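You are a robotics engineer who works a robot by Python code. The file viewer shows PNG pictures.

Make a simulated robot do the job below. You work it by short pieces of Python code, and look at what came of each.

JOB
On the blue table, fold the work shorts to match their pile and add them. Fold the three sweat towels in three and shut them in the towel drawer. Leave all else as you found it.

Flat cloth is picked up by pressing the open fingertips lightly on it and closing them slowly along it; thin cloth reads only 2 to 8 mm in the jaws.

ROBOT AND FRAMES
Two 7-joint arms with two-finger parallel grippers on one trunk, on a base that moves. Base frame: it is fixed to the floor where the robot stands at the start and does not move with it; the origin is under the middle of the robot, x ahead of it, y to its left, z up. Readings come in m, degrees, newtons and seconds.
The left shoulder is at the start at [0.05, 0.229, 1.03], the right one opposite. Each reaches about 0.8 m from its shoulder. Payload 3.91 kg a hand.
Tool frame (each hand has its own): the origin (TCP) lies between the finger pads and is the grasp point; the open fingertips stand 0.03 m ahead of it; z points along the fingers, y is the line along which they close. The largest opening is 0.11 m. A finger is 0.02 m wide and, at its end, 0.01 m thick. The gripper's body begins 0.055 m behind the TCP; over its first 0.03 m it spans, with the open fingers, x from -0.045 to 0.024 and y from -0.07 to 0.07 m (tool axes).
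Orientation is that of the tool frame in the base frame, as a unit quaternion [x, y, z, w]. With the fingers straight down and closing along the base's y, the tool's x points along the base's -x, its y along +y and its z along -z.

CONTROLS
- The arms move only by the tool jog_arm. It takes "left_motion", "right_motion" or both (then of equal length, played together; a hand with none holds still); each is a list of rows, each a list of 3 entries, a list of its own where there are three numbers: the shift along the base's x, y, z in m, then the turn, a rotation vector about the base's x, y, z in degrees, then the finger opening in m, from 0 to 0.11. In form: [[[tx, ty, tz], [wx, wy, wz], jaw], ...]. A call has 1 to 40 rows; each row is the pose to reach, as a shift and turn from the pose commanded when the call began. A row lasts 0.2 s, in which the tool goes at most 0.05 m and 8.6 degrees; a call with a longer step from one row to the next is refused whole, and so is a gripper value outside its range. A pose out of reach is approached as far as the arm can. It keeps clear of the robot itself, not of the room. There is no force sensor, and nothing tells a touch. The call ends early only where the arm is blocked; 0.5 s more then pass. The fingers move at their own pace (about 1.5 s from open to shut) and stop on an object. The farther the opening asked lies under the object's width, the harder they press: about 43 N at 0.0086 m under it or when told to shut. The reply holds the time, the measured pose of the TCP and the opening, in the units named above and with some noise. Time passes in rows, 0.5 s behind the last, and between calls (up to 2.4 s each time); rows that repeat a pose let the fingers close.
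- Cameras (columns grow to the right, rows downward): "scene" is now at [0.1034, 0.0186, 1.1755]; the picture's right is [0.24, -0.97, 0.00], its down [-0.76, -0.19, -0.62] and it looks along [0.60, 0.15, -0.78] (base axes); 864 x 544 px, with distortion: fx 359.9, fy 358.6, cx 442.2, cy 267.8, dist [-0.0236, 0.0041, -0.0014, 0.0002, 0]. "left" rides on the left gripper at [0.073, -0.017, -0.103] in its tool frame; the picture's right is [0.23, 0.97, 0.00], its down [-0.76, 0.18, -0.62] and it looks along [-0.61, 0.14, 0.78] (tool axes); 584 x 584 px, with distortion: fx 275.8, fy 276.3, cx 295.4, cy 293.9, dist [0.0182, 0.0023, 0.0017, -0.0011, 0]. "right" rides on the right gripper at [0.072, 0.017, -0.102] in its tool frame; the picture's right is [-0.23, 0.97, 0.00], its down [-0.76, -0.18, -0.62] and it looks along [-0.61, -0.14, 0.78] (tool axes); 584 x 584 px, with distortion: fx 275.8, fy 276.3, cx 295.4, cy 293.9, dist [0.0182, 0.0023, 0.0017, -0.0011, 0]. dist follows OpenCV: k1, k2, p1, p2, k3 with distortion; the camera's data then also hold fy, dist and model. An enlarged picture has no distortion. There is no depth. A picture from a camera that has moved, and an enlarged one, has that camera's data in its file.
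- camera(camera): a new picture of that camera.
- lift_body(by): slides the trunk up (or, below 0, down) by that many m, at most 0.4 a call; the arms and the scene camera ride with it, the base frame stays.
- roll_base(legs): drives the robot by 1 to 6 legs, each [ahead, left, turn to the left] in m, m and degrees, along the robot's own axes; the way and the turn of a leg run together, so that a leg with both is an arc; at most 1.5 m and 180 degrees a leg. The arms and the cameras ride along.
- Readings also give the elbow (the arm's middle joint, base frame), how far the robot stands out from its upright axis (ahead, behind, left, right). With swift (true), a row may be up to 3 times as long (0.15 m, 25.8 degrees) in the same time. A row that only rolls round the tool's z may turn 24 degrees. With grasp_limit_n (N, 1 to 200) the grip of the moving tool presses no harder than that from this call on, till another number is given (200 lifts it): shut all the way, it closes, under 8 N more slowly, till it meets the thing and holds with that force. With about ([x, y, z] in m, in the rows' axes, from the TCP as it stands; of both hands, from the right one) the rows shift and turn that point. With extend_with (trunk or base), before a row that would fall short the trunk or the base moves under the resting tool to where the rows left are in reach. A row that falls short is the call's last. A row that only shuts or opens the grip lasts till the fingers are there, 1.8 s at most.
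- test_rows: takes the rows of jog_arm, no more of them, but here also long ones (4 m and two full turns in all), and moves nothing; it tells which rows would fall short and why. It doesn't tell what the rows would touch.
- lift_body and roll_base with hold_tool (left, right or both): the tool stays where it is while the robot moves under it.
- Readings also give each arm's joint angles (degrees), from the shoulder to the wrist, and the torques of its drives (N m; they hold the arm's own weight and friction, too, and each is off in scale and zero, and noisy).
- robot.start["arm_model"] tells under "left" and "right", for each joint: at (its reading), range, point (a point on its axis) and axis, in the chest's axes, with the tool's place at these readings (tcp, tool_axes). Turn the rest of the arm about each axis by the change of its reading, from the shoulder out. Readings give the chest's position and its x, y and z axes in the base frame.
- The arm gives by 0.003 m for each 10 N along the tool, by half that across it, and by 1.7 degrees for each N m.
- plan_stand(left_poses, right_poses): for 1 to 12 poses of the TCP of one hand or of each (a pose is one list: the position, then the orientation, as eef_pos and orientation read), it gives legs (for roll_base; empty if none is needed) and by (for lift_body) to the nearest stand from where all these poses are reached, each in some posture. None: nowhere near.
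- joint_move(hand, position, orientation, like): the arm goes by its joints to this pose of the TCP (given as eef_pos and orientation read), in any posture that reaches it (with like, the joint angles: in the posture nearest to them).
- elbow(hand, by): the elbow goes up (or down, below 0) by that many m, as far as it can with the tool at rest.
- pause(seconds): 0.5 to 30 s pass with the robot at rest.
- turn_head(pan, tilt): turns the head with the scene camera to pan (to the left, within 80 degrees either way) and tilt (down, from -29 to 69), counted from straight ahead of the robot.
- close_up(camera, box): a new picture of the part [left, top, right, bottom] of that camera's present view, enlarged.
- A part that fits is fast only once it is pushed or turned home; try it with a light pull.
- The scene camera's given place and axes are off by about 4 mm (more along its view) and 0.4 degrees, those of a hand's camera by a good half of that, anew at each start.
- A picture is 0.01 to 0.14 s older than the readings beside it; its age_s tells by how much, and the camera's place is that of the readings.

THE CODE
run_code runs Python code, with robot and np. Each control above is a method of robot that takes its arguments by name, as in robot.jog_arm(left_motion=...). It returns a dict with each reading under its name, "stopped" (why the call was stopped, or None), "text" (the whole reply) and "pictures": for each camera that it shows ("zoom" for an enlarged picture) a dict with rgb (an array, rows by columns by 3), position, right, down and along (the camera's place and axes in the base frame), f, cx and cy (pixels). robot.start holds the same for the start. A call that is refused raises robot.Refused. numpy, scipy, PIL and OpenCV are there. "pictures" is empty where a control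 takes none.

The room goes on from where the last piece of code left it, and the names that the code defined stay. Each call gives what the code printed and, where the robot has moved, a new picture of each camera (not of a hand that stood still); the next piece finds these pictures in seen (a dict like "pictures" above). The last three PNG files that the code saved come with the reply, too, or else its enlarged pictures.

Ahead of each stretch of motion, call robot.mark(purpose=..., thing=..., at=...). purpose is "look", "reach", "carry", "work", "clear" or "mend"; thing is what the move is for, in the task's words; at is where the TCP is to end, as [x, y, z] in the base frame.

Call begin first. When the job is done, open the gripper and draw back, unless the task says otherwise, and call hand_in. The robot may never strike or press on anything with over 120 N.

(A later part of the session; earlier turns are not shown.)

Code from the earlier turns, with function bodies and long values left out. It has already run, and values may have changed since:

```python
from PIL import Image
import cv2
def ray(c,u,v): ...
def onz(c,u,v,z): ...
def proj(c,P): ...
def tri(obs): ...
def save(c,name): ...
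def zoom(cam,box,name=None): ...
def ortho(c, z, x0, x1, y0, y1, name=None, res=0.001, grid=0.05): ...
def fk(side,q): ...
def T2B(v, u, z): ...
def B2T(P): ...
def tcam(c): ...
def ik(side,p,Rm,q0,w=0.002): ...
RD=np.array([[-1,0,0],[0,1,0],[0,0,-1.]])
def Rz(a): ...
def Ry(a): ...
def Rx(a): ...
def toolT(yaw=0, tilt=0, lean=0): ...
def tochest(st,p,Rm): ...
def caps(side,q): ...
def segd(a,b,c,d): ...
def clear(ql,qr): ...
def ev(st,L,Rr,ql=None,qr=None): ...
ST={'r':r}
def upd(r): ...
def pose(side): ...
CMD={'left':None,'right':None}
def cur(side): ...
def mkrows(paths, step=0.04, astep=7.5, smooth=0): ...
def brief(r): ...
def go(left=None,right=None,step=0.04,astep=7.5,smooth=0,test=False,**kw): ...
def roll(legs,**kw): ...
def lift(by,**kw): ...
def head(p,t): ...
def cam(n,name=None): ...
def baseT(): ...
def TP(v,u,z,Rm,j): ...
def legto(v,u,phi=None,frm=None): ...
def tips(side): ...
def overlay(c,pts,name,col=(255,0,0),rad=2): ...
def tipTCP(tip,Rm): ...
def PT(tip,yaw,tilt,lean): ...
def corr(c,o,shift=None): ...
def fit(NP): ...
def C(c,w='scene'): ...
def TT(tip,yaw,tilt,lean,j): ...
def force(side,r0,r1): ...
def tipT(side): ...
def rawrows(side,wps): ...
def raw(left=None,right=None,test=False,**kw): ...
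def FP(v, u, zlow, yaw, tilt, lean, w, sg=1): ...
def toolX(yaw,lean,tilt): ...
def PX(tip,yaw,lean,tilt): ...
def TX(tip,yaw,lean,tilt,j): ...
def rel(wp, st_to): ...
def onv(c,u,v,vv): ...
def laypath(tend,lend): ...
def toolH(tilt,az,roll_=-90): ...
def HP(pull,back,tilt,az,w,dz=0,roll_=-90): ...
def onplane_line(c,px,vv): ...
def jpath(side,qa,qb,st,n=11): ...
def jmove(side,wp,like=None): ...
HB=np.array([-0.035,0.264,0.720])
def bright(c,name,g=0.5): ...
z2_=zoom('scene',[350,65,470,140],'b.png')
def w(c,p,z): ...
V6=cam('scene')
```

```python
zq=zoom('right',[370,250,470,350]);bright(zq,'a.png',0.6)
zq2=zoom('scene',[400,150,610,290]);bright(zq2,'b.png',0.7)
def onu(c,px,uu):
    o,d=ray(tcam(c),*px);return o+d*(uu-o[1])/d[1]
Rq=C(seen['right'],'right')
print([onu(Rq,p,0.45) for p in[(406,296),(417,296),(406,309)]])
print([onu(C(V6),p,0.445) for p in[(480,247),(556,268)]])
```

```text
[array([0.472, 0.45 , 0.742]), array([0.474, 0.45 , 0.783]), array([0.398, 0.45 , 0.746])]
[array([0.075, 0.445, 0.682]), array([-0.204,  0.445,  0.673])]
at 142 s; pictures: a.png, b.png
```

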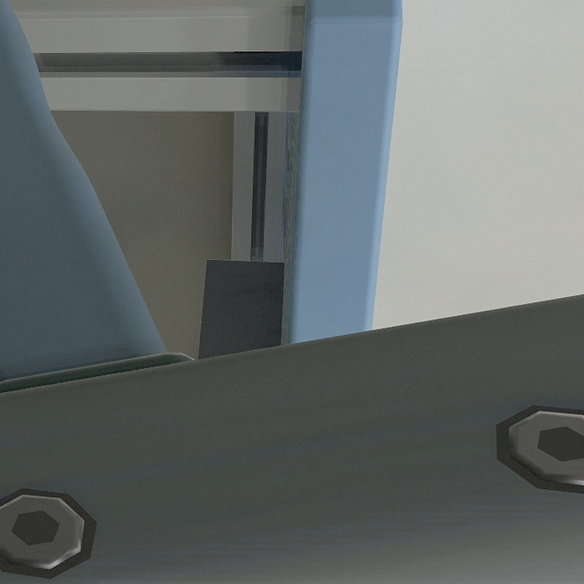

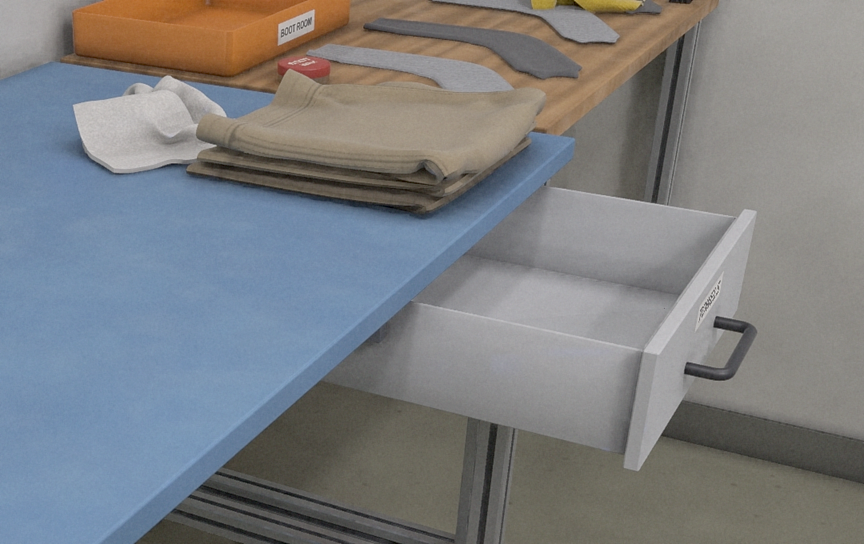

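```python
robot.mark(purpose='reach',thing='towel drawer',at=[float(x) for x in HP(0.22,0,70,0,0)[0]])
head(-32,48)
r=roll([legto(-0.56,0.68,0)]);print(baseT())
Rc=C(cam('right'),'right')
overlay(Rc,[T2B(HB[0]-0.22,u,HB[2]) for u in np.linspace(0.204,0.323,7)],'a.png')
zD=zoom('scene',[380,150,680,380]);bright(zD,'b.png',0.7)
```

```text
t 151.8 stopped None base [0.0602, 0.6553, -14.2] chest z 1.1011 out [0.44, 0.3, 0.58, 0.6]
  left T [-0.172  0.898  0.991] w 0.0596 q [83.2, 72.6, -70.9, 131.3, -85.3, 69.7, -34.7] tq [7.9, 1.31, 5.73, -1.03, -0.03, -0.53, 0.06]
  right T [-0.385  0.302  0.736] w 0.0445 q [1.1, 86.8, -101.4, 118.2, -83.6, -82.2, -121.1] tq [-0.26, 9.81, 0.36, 1.67, -0.51, -0.87, -0.01]
[-0.56   0.701 -0.2  ]
at 152 s; pictures: scene, right, left, a.png, b.png
```

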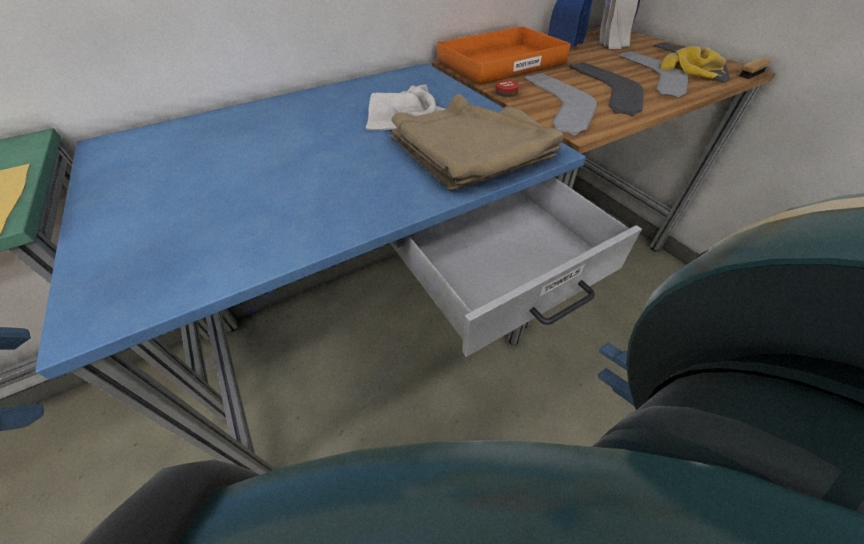

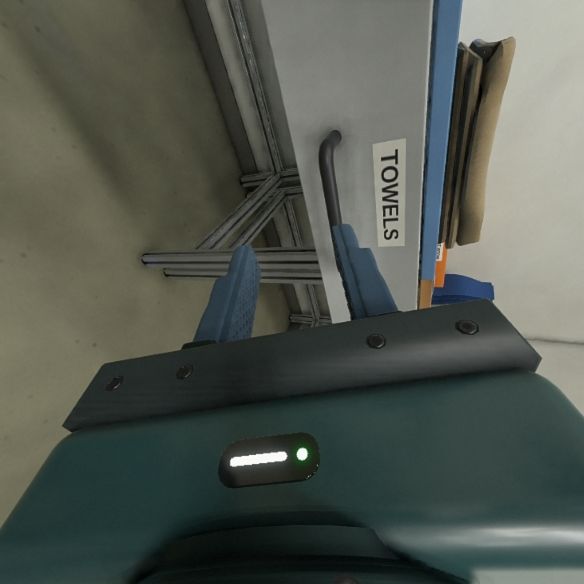

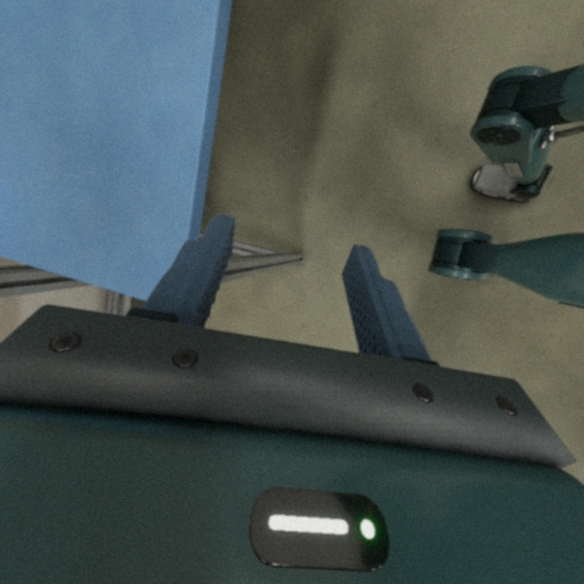

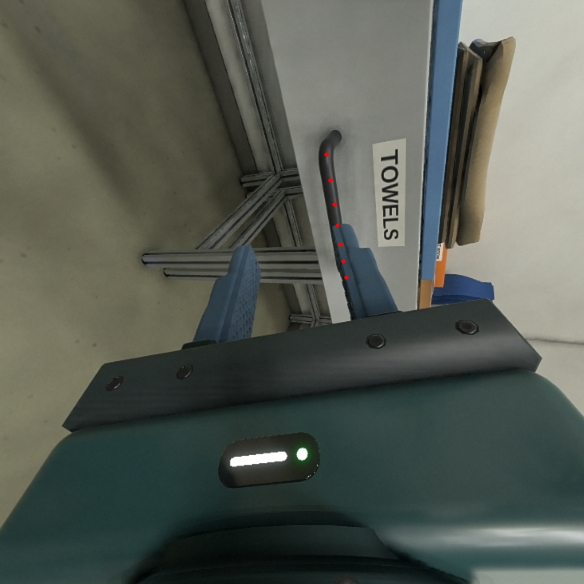

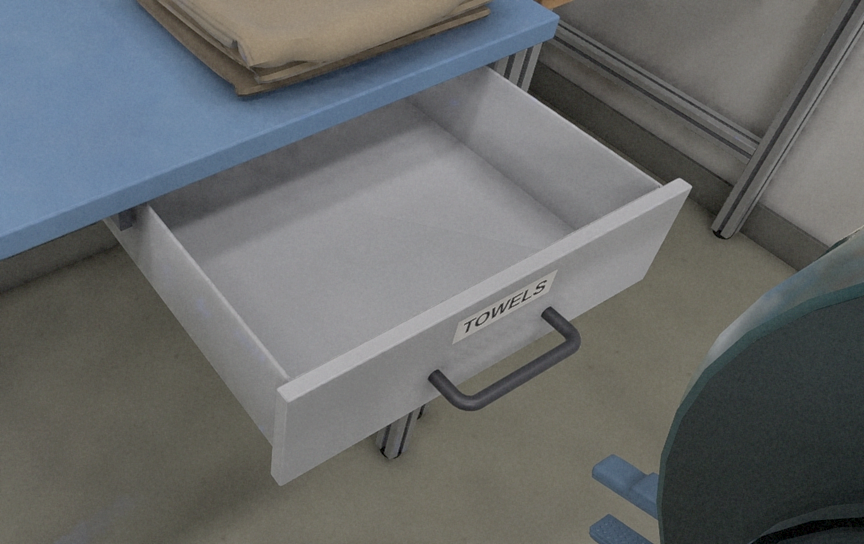

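```python
t=go(right=[HP(0.22,0.04,70,0,0.04),HP(0.22,0,70,0,0.032),HP(0.36,0,70,0,0.032),HP(0.0,0,70,0,0.032)],test=True)
if 'every row' in t['text']:
    r=go(right=[HP(0.22,0.04,70,0,0.04),HP(0.22,0.0,70,0,0.032)],step=[0.035,0.018])
    r=raw(right=[HP(0.22,0,70,0,0.0)])
    r0=ST['r']
    robot.mark(purpose='work',thing='towel drawer',at=[float(x) for x in HP(0.34,0,70,0,0)[0]])
    r=go(right=[HP(0.30,0,70,0,0.0)],step=0.014)
    print(force('right',r0,r),B2T(pose('right')[0])-B2T(CMD['right'][0]) if CMD['right'] else None)
    zD=zoom('scene',[380,150,680,400]);bright(zD,'b.png',0.6)
```

```text
every row is in reach
t 153.1 stopped None base [0.0603, 0.6554, -14.2] chest z 1.1011 out [0.44, 0.3, 0.58, 0.6]
  left T [-0.172  0.899  0.991] w 0.0596 q [83.2, 72.6, -70.9, 131.3, -85.3, 69.7, -34.8] tq [7.93, 1.32, 5.29, -0.76, 0.01, -0.58, 0.0]
  right T [-0.267  0.265  0.725] w 0.0321 q [11.2, 87.5, -89.4, 110.6, -76.6, -60.8, -116.4] tq [1.91, 10.95, 2.6, 1.38, -0.33, -0.92, -0.06]
t 153.9 stopped None base [0.0603, 0.6554, -14.2] chest z 1.1011 out [0.44, 0.3, 0.58, 0.6]
  left T [-0.172  0.899  0.991] w 0.0596 q [83.2, 72.6, -70.9, 131.3, -85.3, 69.7, -34.8] tq [7.91, 1.26, 5.59, -0.76, -0.02, -0.57, 0.04]
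  right T [-0.268  0.264  0.726] w 0.0118 q [11.1, 87.6, -89.4, 110.5, -76.7, -60.9, -116.2] tq [1.7, 10.03, 2.15, 0.46, -0.24, -0.69, -0.01]
t 155.6 stopped None base [0.0603, 0.6553, -14.2] chest z 1.1011 out [0.44, 0.3, 0.58, 0.6]
  left T [-0.172  0.898  0.991] w 0.0596 q [83.2, 72.6, -70.9, 131.3, -85.3, 69.7, -34.8] tq [7.91, 1.04, 5.39, -0.82, -0.02, -0.57, 0.03]
  right T [-0.347  0.265  0.725] w 0.0115 q [2.9, 88.5, -95.9, 111.7, -83.3, -74.5, -113.9] tq [-0.59, 10.08, 0.34, 0.91, -0.37, -0.75, 0.03]
[ 6.4 -0.6 -2.8] [0.001 0.001 0.   ]
at 156 s; pictures: scene, right, b.png
```

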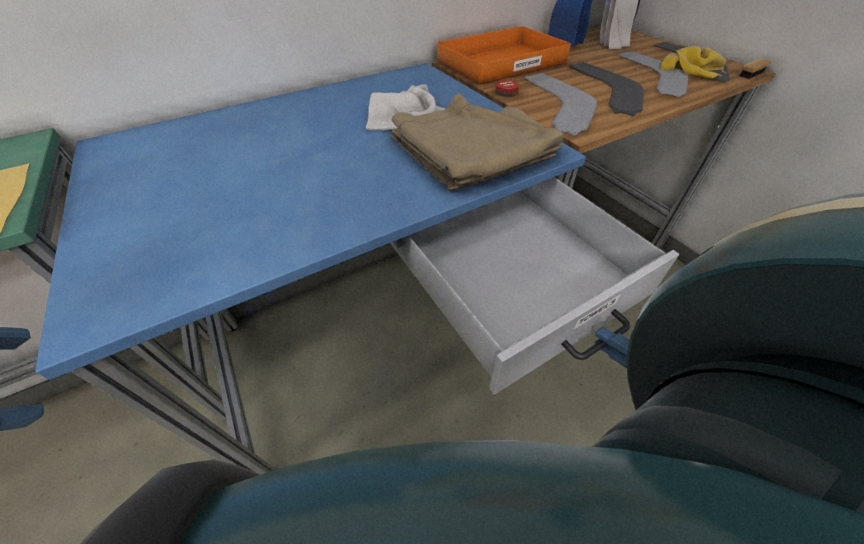

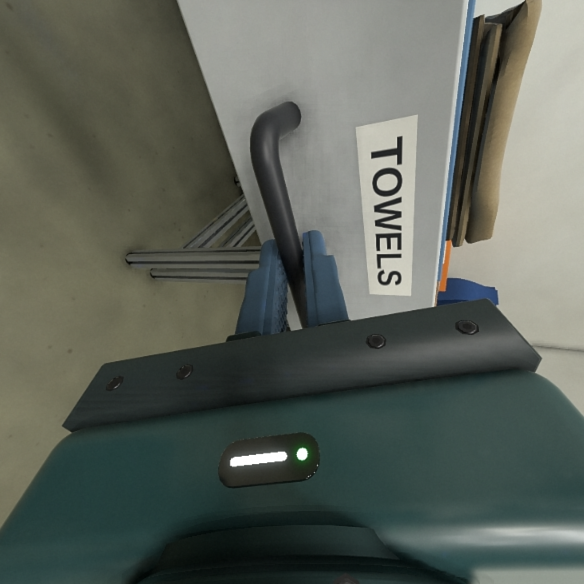

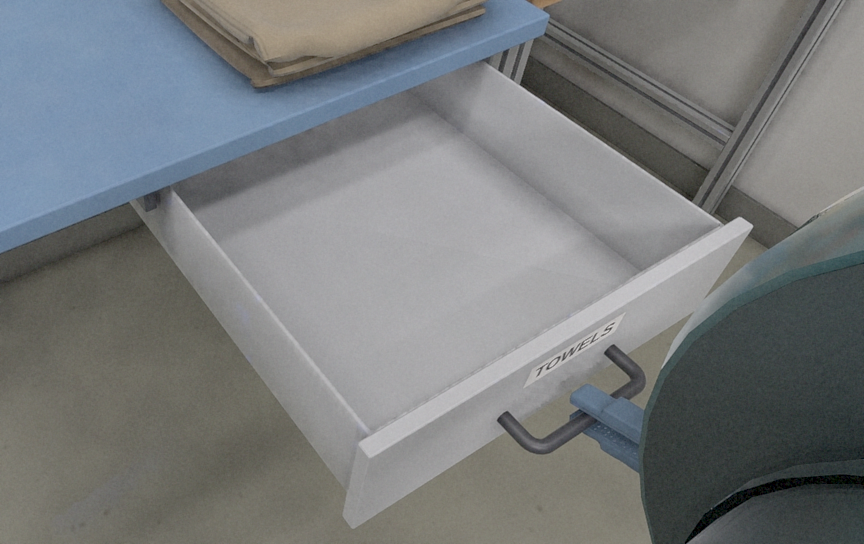

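```python
robot.mark(purpose='work',thing='towel drawer',at=[float(x) for x in HP(0,0,70,0,0)[0]])
r=go(right=[HP(0.03,0,70,0,0.0),HP(-0.003,0,70,0,0.0)],step=[0.03,0.009])
print(B2T(pose('right')[0])-B2T(CMD['right'][0]) if CMD['right'] else None)
zD=zoom('scene',[380,150,600,300],'b.png')
```

```text
t 158.7 stopped None base [0.0602, 0.6554, -14.2] chest z 1.1011 out [0.54, 0.3, 0.58, 0.57]
  left T [-0.173  0.898  0.991] w 0.0596 q [83.2, 72.6, -70.9, 131.3, -85.4, 69.7, -34.8] tq [7.92, 1.7, 5.48, -0.88, 0.02, -0.57, -0.01]
  right T [-0.048  0.262  0.727] w 0.0118 q [32.6, 68.8, -76.6, 86.9, -59.9, -28.5, -128.7] tq [9.13, 4.99, 6.74, 2.29, -0.64, -0.38, 0.05]
[-0.002 -0.002  0.002]
at 159 s; pictures: scene, right, b.png
```

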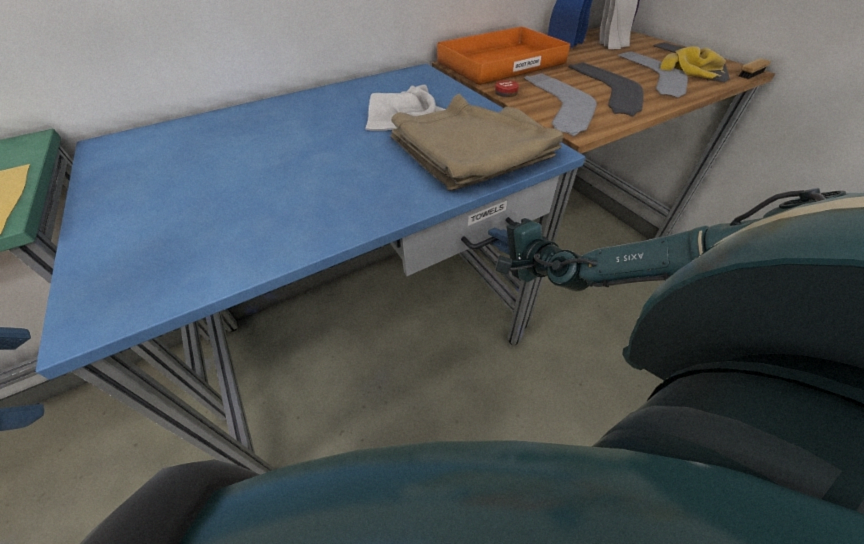

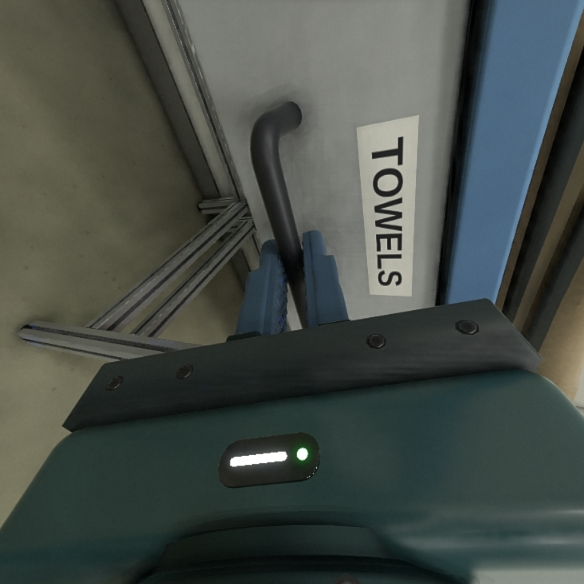

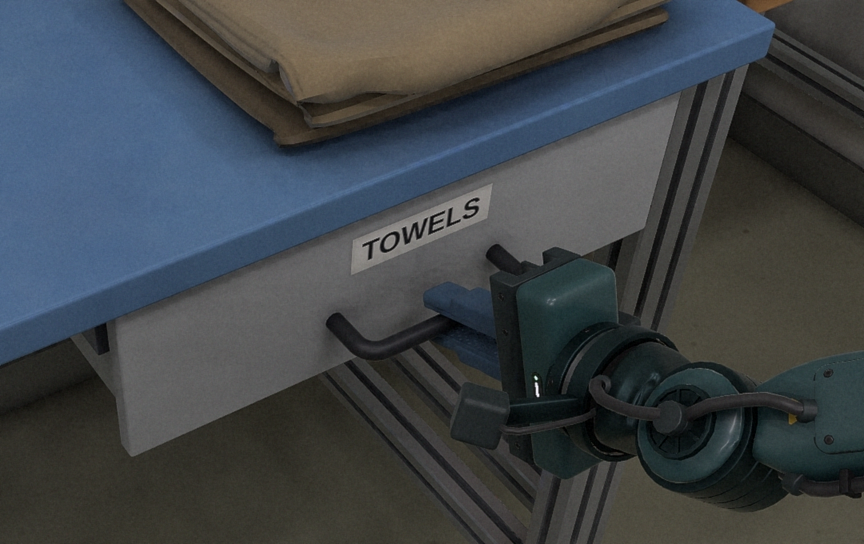

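```python
robot.mark(purpose='clear',thing='towel drawer',at=[float(x) for x in HP(0.27,0.06,70,0,0.06)[0]])
r=raw(right=[HP(0,0,70,0,0.032)])
pth=[HP(0,0.05,70,0,0.04),HP(0.27,0.06,70,0,0.08)]
r=go(right=pth,step=[0.03,0.045])
robot.mark(purpose='look',thing='sweat towels',at=[float(x) for x in T2B(0.36,0.30,0.93)])
head(0,42)
r=roll([legto(-0.35,0.26,0)]);print(baseT())
W=cam('scene');zW=zoom('scene',[370,150,540,260],'a.png')
```

```text
t 160.0 stopped None base [0.0603, 0.6554, -14.2] chest z 1.1011 out [0.55, 0.3, 0.58, 0.57]
  left T [-0.172  0.899  0.991] w 0.0596 q [83.2, 72.6, -70.9, 131.3, -85.3, 69.7, -34.8] tq [7.85, 1.42, 5.37, -0.79, -0.02, -0.56, 0.01]
  right T [-0.049  0.264  0.725] w 0.0317 q [32.3, 68.8, -76.6, 87.1, -60.0, -28.9, -128.7] tq [7.66, 8.2, 5.85, 0.37, -0.14, -0.71, -0.04]
t 162.7 stopped None base [0.0603, 0.6554, -14.2] chest z 1.1012 out [0.44, 0.3, 0.58, 0.6]
  left T [-0.172  0.899  0.991] w 0.0596 q [83.2, 72.6, -70.9, 131.3, -85.4, 69.7, -34.8] tq [7.89, 1.31, 5.56, -0.79, -0.02, -0.57, 0.07]
  right T [-0.373  0.264  0.746] w 0.0798 q [-0.3, 92.0, -97.6, 115.3, -85.5, -78.5, -113.7] tq [0.42, 10.67, 0.66, 1.22, -0.28, -0.82, -0.04]
t 168.4 stopped None base [0.1526, 0.1786, -13.8] chest z 1.1012 out [0.44, 0.3, 0.58, 0.6]
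  left T [0.032 0.459 0.991] w 0.0596 q [83.2, 72.6, -70.9, 131.3, -85.4, 69.7, -34.7] tq [8.0, 1.23, 5.47, -0.66, -0.01, -0.51, 0.07]
  right T [-0.167 -0.176  0.745] w 0.0798 q [-0.3, 91.9, -97.7, 115.3, -85.5, -78.6, -113.7] tq [-0.17, 10.55, 0.38, 0.99, -0.38, -0.91, -0.04]
[-0.355  0.26   0.2  ]
at 168 s; pictures: scene, right, left, a.png
```

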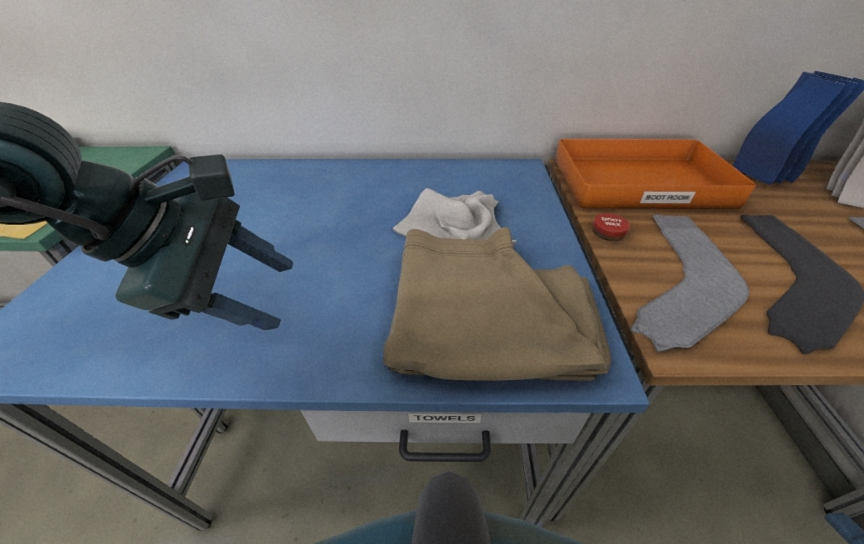

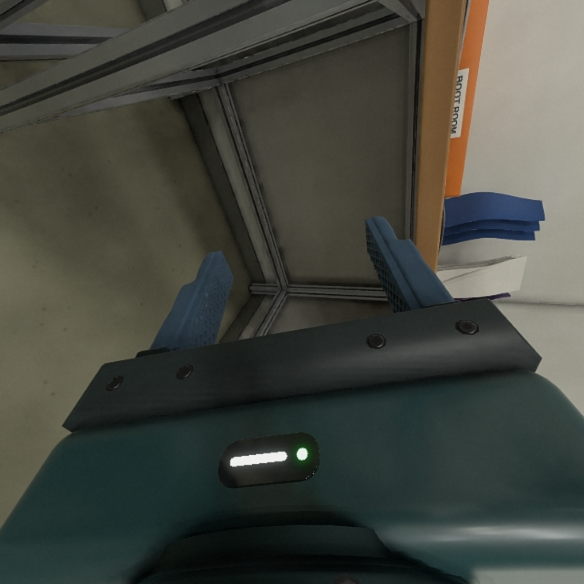

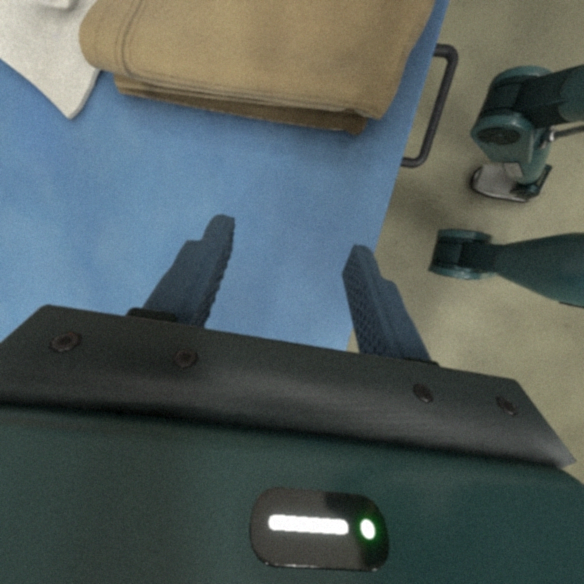

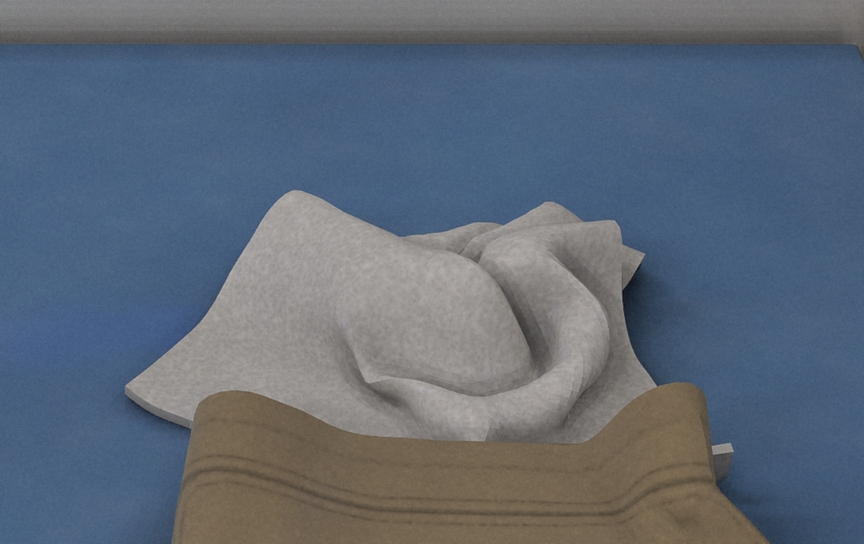

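```python
for nm,a_,b_ in[('peak',(296,190),(160,148)),('corner',(126,388),(105,425)),('far',(550,202),(462,90)),('farR',(617,222),(566,82)),('crease',(477,262),(440,148)),('wbL',(235,391),(350,313)),('wbR',(685,383),(824,165))]:
    P,e=tri([(C(zW),*a_),(C(z2_),*b_)]);print(nm,B2T(P),np.round(e,4))
def toolZ(az,tilt,roll_): return Rz(az)@Ry(-tilt)@Rz(roll_)@RD
def TZ(tip,az,tilt,roll_,j):
    Rm=toolZ(az,tilt,roll_);return TP(*tipTCP(tip,Rm),Rm,j)
t=go(left=[TZ([0.36,0.29,0.93],-15,35,180,0.0),TZ([0.385,0.275,0.855],-15,35,180,0.0)],test=True)
```

```text
peak [0.468 0.301 0.856] [0.001 0.001]
corner [0.37  0.369 0.819] [0.001 0.001]
far [0.458 0.189 0.854] [0.001 0.001]
farR [0.428 0.163 0.862] [0.001 0.001]
crease [0.406 0.224 0.859] [0.001 0.001]
wbL [0.288 0.316 0.877] [0.001 0.001]
wbR [0.276 0.157 0.888] [0.001 0.001]
every row is in reach
at 168 s; pictures: scene
```

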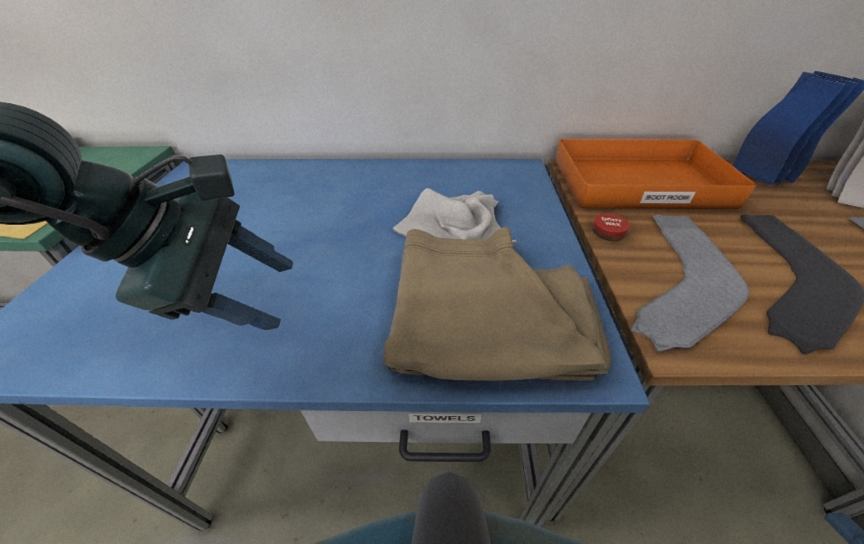

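```python
hov=TZ([0.39,0.258,0.895],-18,36,180,0.0);dn=TZ([0.395,0.255,0.85],-18,36,180,0.0)
mid=TZ([0.27,0.33,0.95],-12,32,150,0.015)
t=go(left=[mid,hov,dn],test=True)
if 'every row' in t['text']:
    robot.mark(purpose='look',thing='sweat towels',at=[float(x) for x in dn[0]])
    r=go(left=[mid,hov],step=0.042,astep=8.3,smooth=1)
    zW1=zoom('scene',[370,150,540,260],'a.png')
```

```text
every row is in reach
t 171.0 stopped None base [0.1525, 0.1788, -13.7] chest z 1.1005 out [0.75, 0.3, 0.3, 0.6]
  left T [0.373 0.265 0.92 ] w 0.0 q [83.7, -6.3, -74.6, 26.2, -116.7, 56.6, 16.3] tq [17.26, 0.66, 2.37, 1.89, -0.18, -0.54, 0.05]
  right T [-0.167 -0.175  0.746] w 0.0798 q [-0.3, 92.0, -97.7, 115.4, -85.5, -78.6, -113.8] tq [-0.19, 10.2, 0.46, 0.95, -0.36, -0.91, 0.01]
at 171 s; pictures: scene, left, a.png
```

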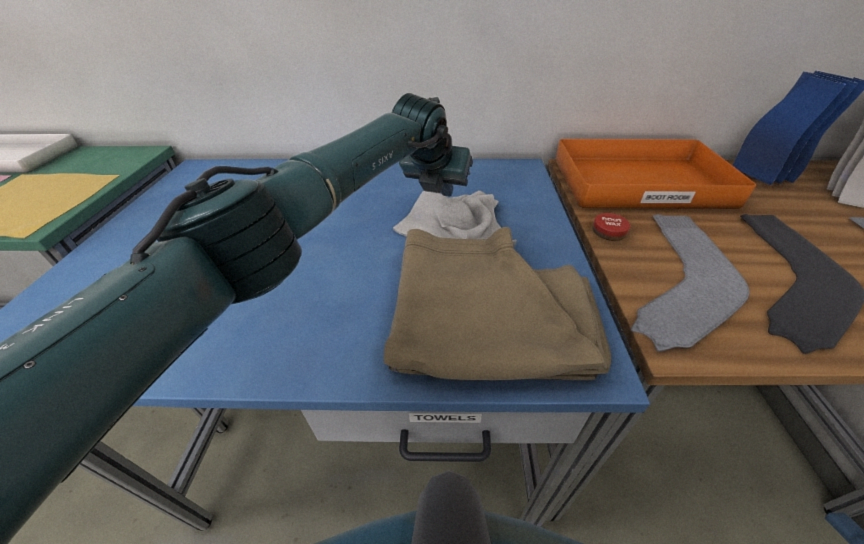

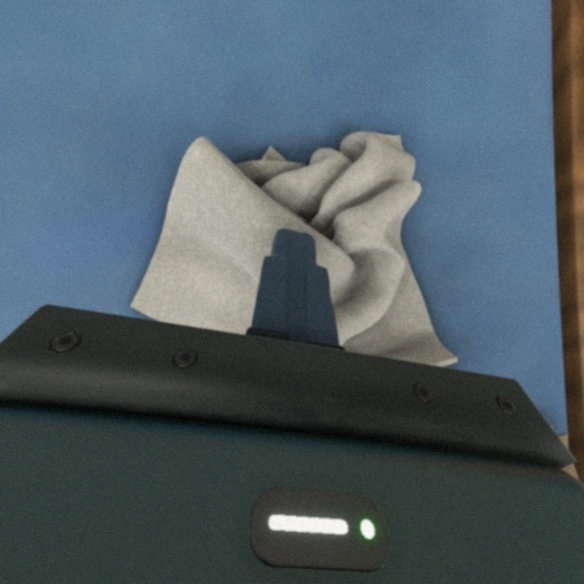

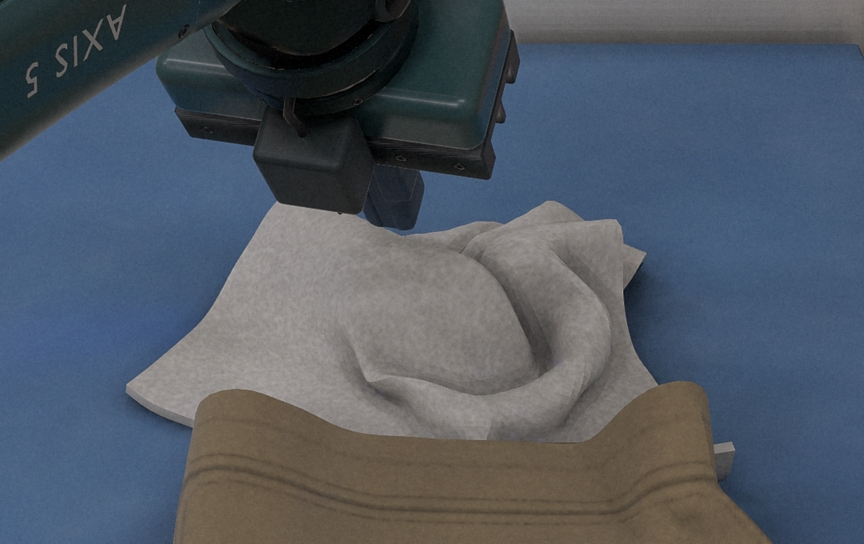

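```python
r0=ST['r'];dn=TZ([0.395,0.255,0.856],-18,36,180,0.0)
r=go(left=[dn],step=0.01)
print(tipT('left'),pose('left')[0]-dn[0],force('left',r0,r))
zW2=zoom('scene',[370,150,540,260],'a.png');zl2=zoom('left',[110,100,470,400],'b.png')
```

```text
t 172.2 stopped None base [0.1525, 0.1787, -13.7] chest z 1.1006 out [0.76, 0.3, 0.3, 0.6]
  left T [0.378 0.261 0.88 ] w 0.0 q [82.4, -15.2, -75.0, 7.5, -111.5, 49.0, 6.0] tq [17.99, -1.05, 0.71, 1.62, 0.06, -0.69, -0.01]
  right T [-0.167 -0.175  0.746] w 0.0798 q [-0.3, 92.0, -97.7, 115.4, -85.5, -78.6, -113.8] tq [-0.26, 10.28, 0.69, 0.77, -0.37, -0.9, 0.02]
[0.394 0.256 0.856] [-0.     0.001 -0.   ] [-0.1  0.9 -0.4]
at 172 s; pictures: scene, left, a.png, b.png
```

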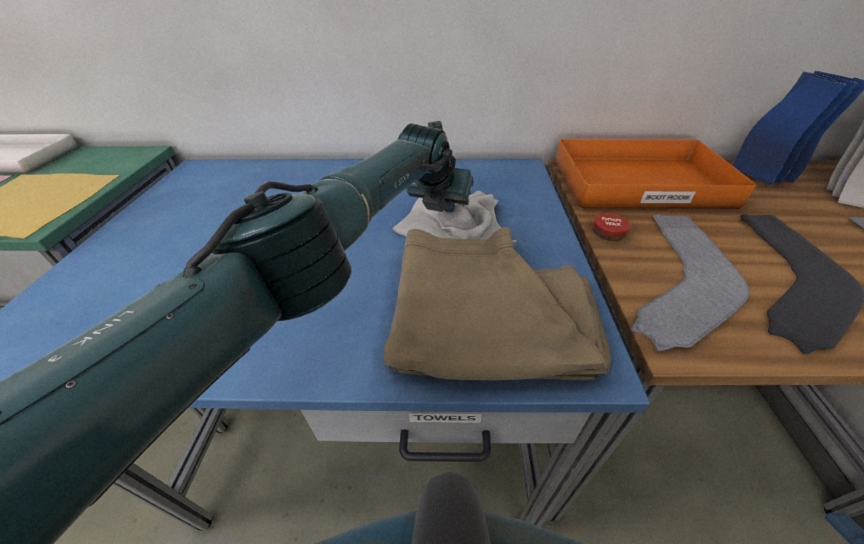

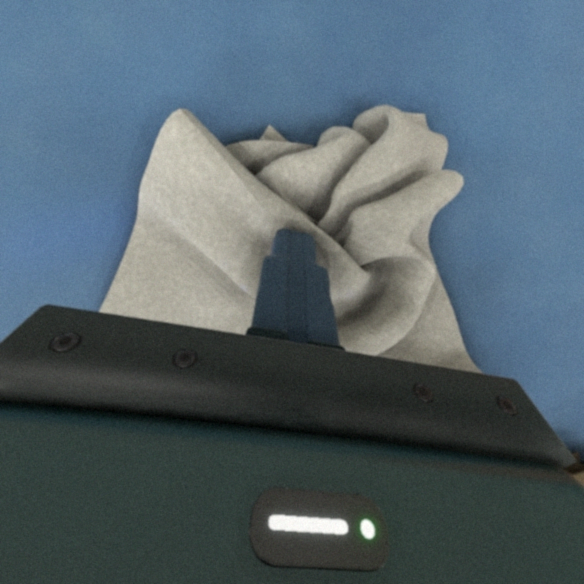

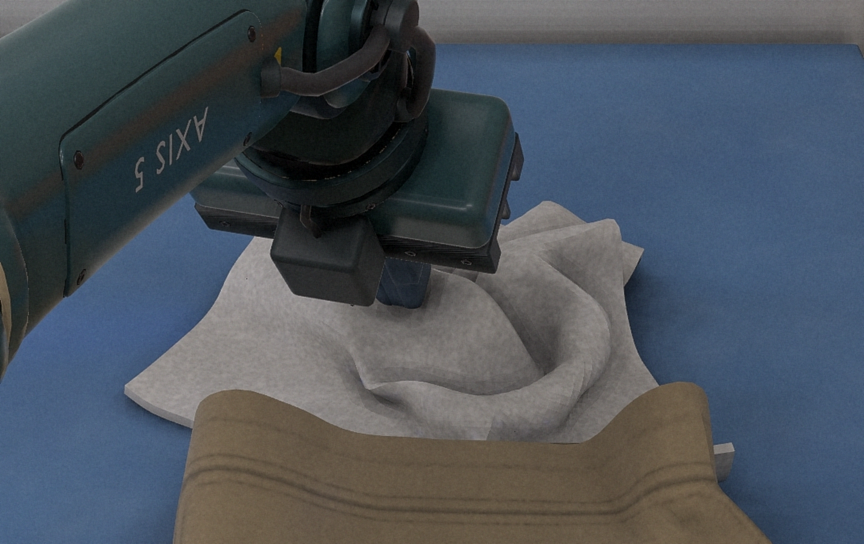

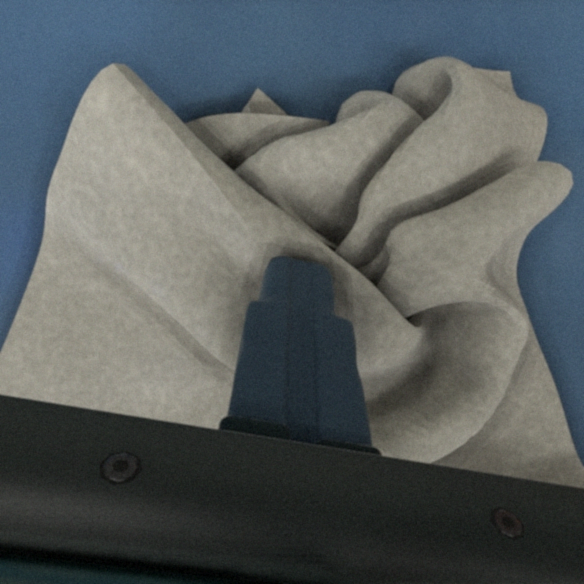

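```python
a=zW1['rgb'][180:470,100:760];b_=zW2['rgb'][180:470,100:760]
d=np.clip(np.abs(cv2.GaussianBlur(a,(5,5),0).astype(int)-cv2.GaussianBlur(b_,(5,5),0).astype(int))*6,0,255).astype(np.uint8)
Image.fromarray(np.vstack([a,b_,d])).save('a.png')
zy=zoom('scene',[735,60,864,230],'b.png')
```

```text
at 172 s; pictures: a.png, b.png
```

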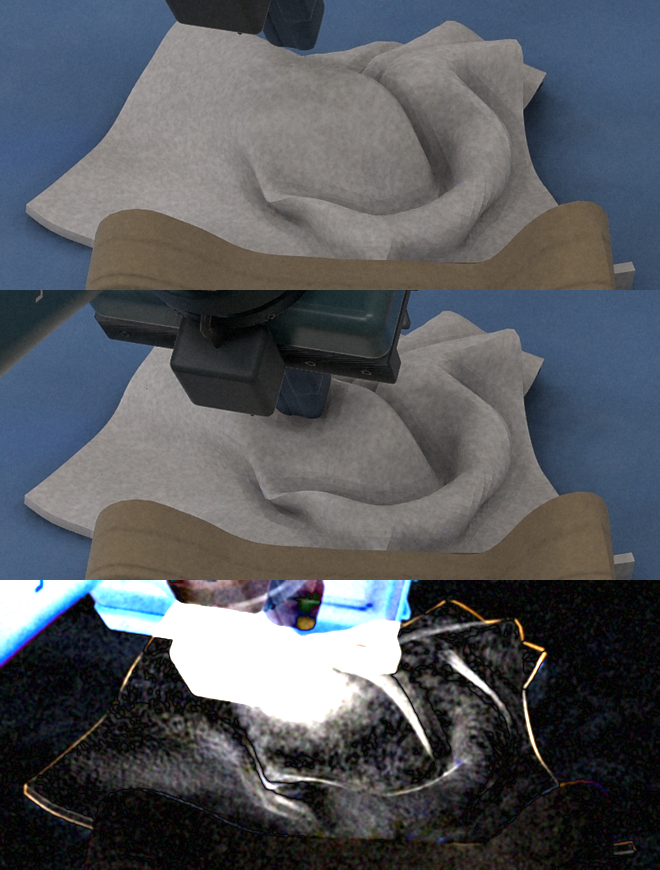

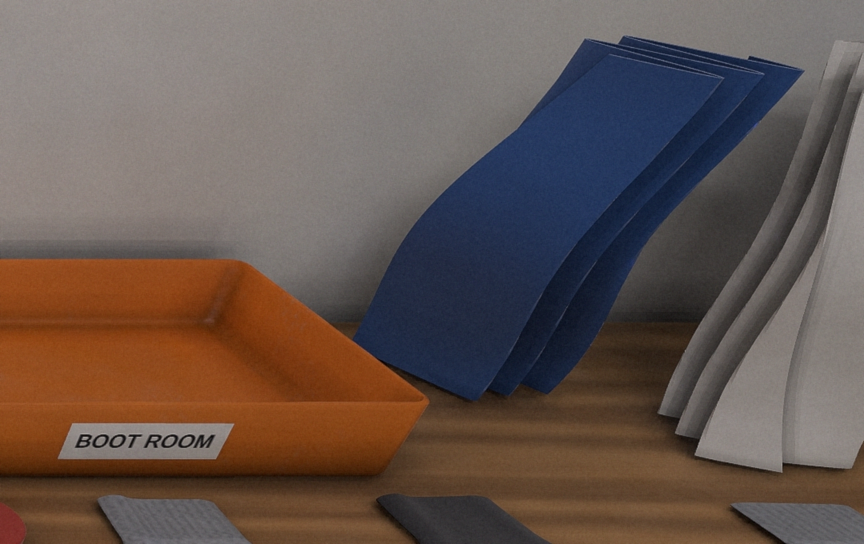

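```python
for p in [(126,388),(160,410),(192,424),(165,355),(200,322)]: print(B2T(onz(C(zW2),*p,0.822)))
ortho(tcam(C(zW)),0.822,0.25,0.55,0.1,0.45,'b.png',res=0.0005)
hov=TZ([0.362,0.355,0.86],-55,42,180,0.05);dn=TZ([0.365,0.348,0.82],-55,42,180,0.05)
up=TZ([0.385,0.28,0.90],-25,37,180,0.02)
t=go(left=[up,hov,dn],test=True)
```

```text
[0.366 0.369 0.822]
[0.351 0.354 0.822]
[0.342 0.34  0.822]
[0.39  0.355 0.822]
[0.415 0.342 0.822]
every row is in reach
at 172 s; pictures: scene, b.png
```

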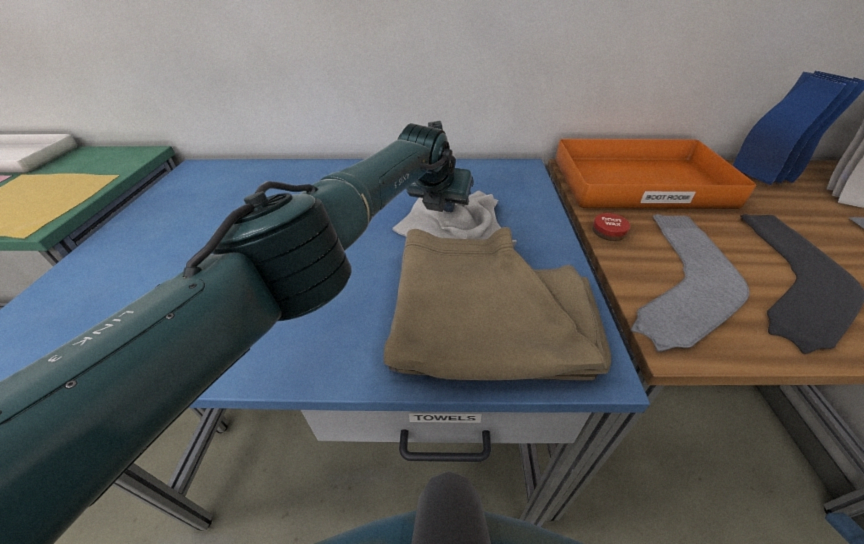

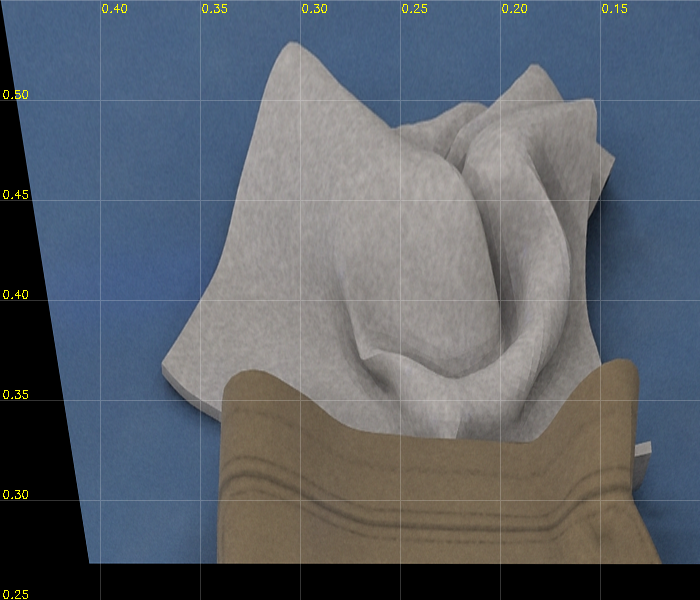

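```python
robot.mark(purpose='reach',thing='white sweat towel',at=[float(x) for x in T2B(0.36,0.36,0.845)])
hov=TZ([0.368,0.35,0.852],-53,45,180,0.05);dn=TZ([0.374,0.341,0.823],-53,45,180,0.05)
t=go(left=[up,hov,dn],test=True)
if 'every row' in t['text']:
    r=go(left=[up,hov],step=0.03,smooth=1)
    Lc=C(cam('left'),'left')
    ortho(tcam(Lc),0.822,0.28,0.48,0.24,0.44,'a.png',res=0.0004,grid=0.02)
    zW1=zoom('scene',[340,150,510,280],'b.png')
```

```text
every row is in reach
t 174.0 stopped None base [0.1525, 0.1787, -13.8] chest z 1.1008 out [0.76, 0.3, 0.37, 0.6]
  left T [0.355 0.368 0.873] w 0.0496 q [71.2, 16.3, -61.2, 41.1, -90.9, 54.1, -42.2] tq [17.51, 0.38, 4.13, 3.03, 0.51, -0.5, 0.02]
  right T [-0.167 -0.175  0.745] w 0.0798 q [-0.3, 91.9, -97.7, 115.3, -85.5, -78.6, -113.8] tq [0.16, 10.55, 0.49, 1.12, -0.37, -0.93, -0.04]
at 174 s; pictures: scene, left, a.png, b.png
```

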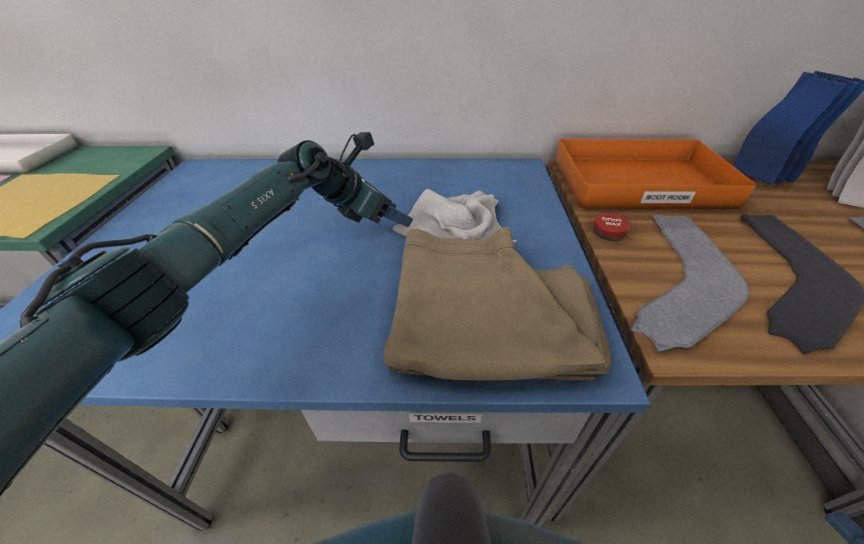

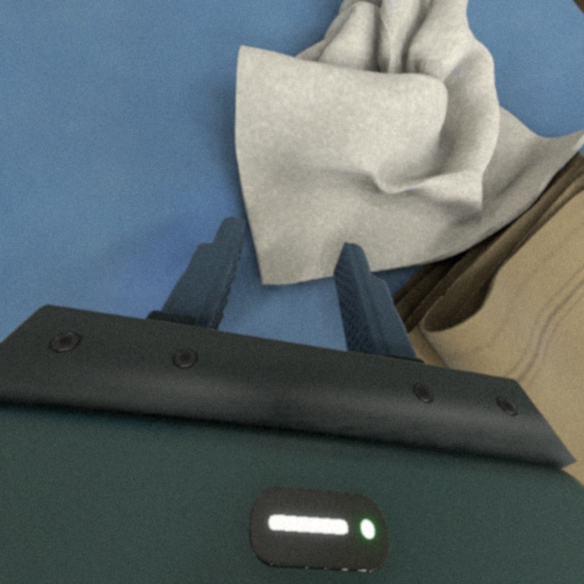

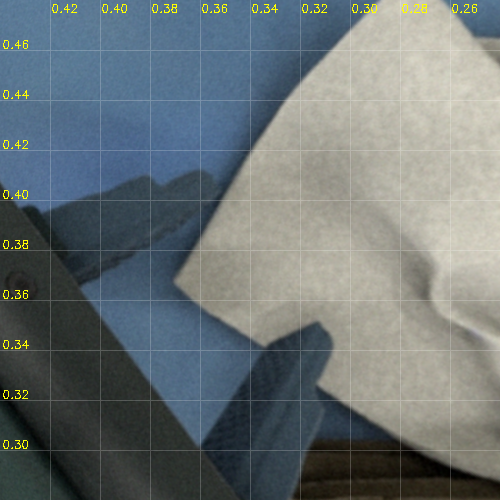

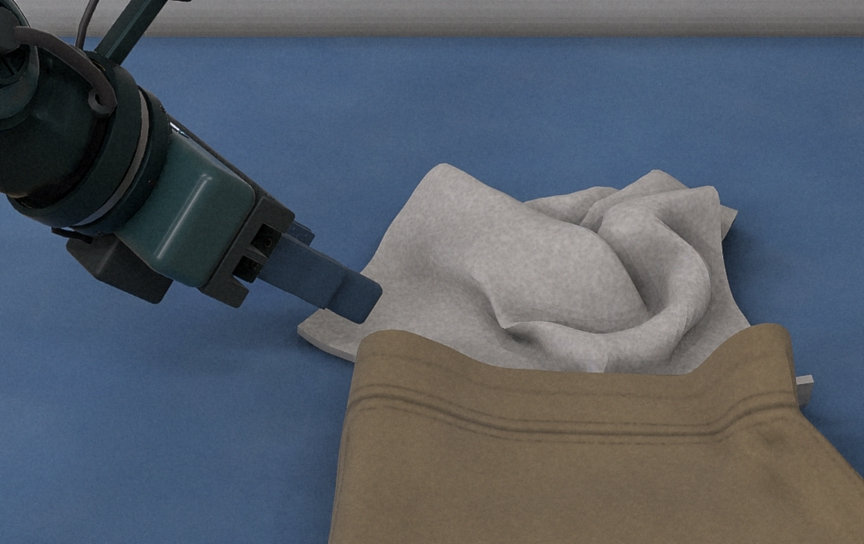

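```python
r0=ST['r']
tip=np.array([0.372,0.341,0.821]);cd=np.array([np.sin(np.radians(53)),np.cos(np.radians(53)),0])
r=go(left=[TZ(tip+[0,0,0.012],-53,45,180,0.05),TZ(tip,-53,45,180,0.05)],step=[0.02,0.008])
print(tipT('left'),force('left',r0,r))
n=6;Lp=[TZ(tip-cd*0.012*k/n,-53,45,180,0.05*(1-k/n)) for k in range(1,n+1)]
r=raw(left=Lp+Lp[-1:]*2)
print(tipT('left'),force('left',r0,r))
zW1=zoom('scene',[340,150,510,280],'b.png')
```

```text
t 174.9 stopped None base [0.1525, 0.1787, -13.7] chest z 1.1011 out [0.76, 0.3, 0.35, 0.6]
  left T [0.359 0.359 0.847] w 0.0496 q [70.0, 12.2, -60.6, 34.1, -89.7, 51.8, -47.4] tq [13.08, 0.21, 2.0, 2.08, 0.03, 0.16, -0.11]
  right T [-0.167 -0.175  0.746] w 0.0798 q [-0.3, 91.9, -97.7, 115.3, -85.5, -78.6, -113.8] tq [-0.15, 9.94, 0.65, 0.97, -0.35, -0.91, 0.0]
[0.372 0.342 0.826] [-0.4  1.1  6.8]
t 176.6 stopped None base [0.1525, 0.1787, -13.8] chest z 1.1009 out [0.74, 0.3, 0.36, 0.6]
  left T [0.351 0.351 0.847] w 0.0038 q [69.0, 14.2, -61.8, 39.9, -91.2, 51.1, -43.0] tq [12.26, 1.18, 1.8, 1.65, -0.11, 0.35, 0.05]
  right T [-0.167 -0.175  0.745] w 0.0798 q [-0.3, 91.9, -97.7, 115.3, -85.5, -78.6, -113.8] tq [-0.27, 10.89, 0.71, 0.75, -0.36, -0.9, 0.03]
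[0.364 0.334 0.826] [ 0.1 -0.1  7.5]
at 177 s; pictures: scene, left, b.png
```

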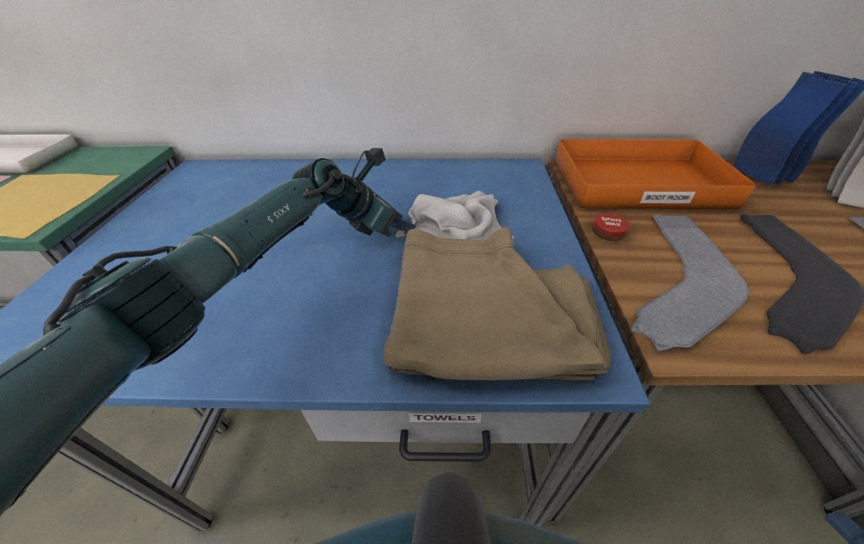

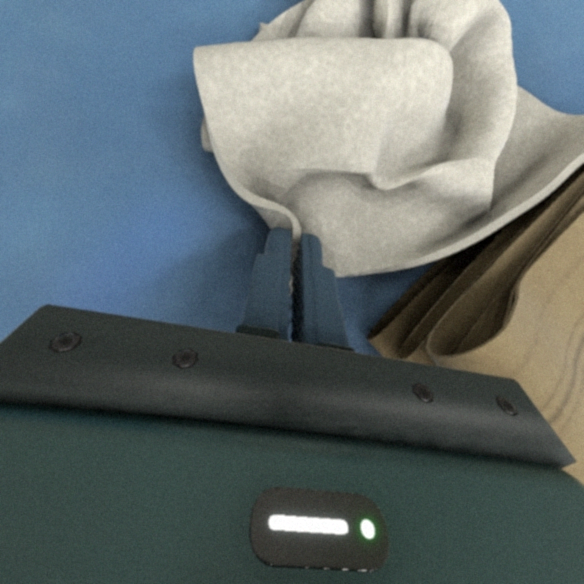

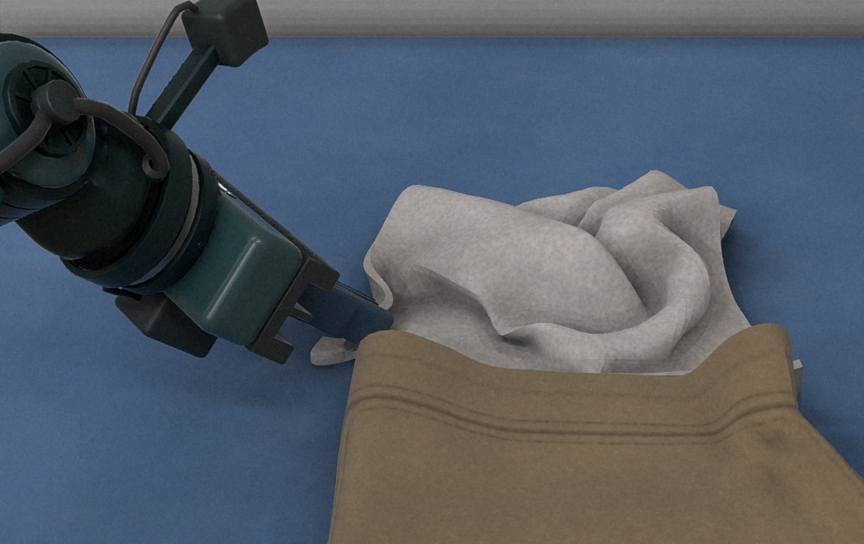

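```python
robot.mark(purpose='carry',thing='white sweat towel',at=[float(x) for x in T2B(0.25,0.70,1.3)])
pth=[TZ([0.375,0.37,0.865],-53,45,180,0),TZ([0.39,0.45,0.96],-50,45,180,0),TZ([0.385,0.53,1.06],-48,45,180,0),TZ([0.34,0.59,1.14],-55,45,180,0)]
t=go(left=pth,test=True)
if 'every row' in t['text']:
    r=go(left=pth,step=0.025,smooth=1)
```

```text
left hand would fall short: row 8, 9, 10, 11 (row 8: the arm is stretched; short by 0.01 m and 0.0 degrees; the last pose is in reach with the trunk moved by 0.1 m; with extend_with the robot looks for a place from which the rows are in reach)
at 177 s; pictures: scene
```

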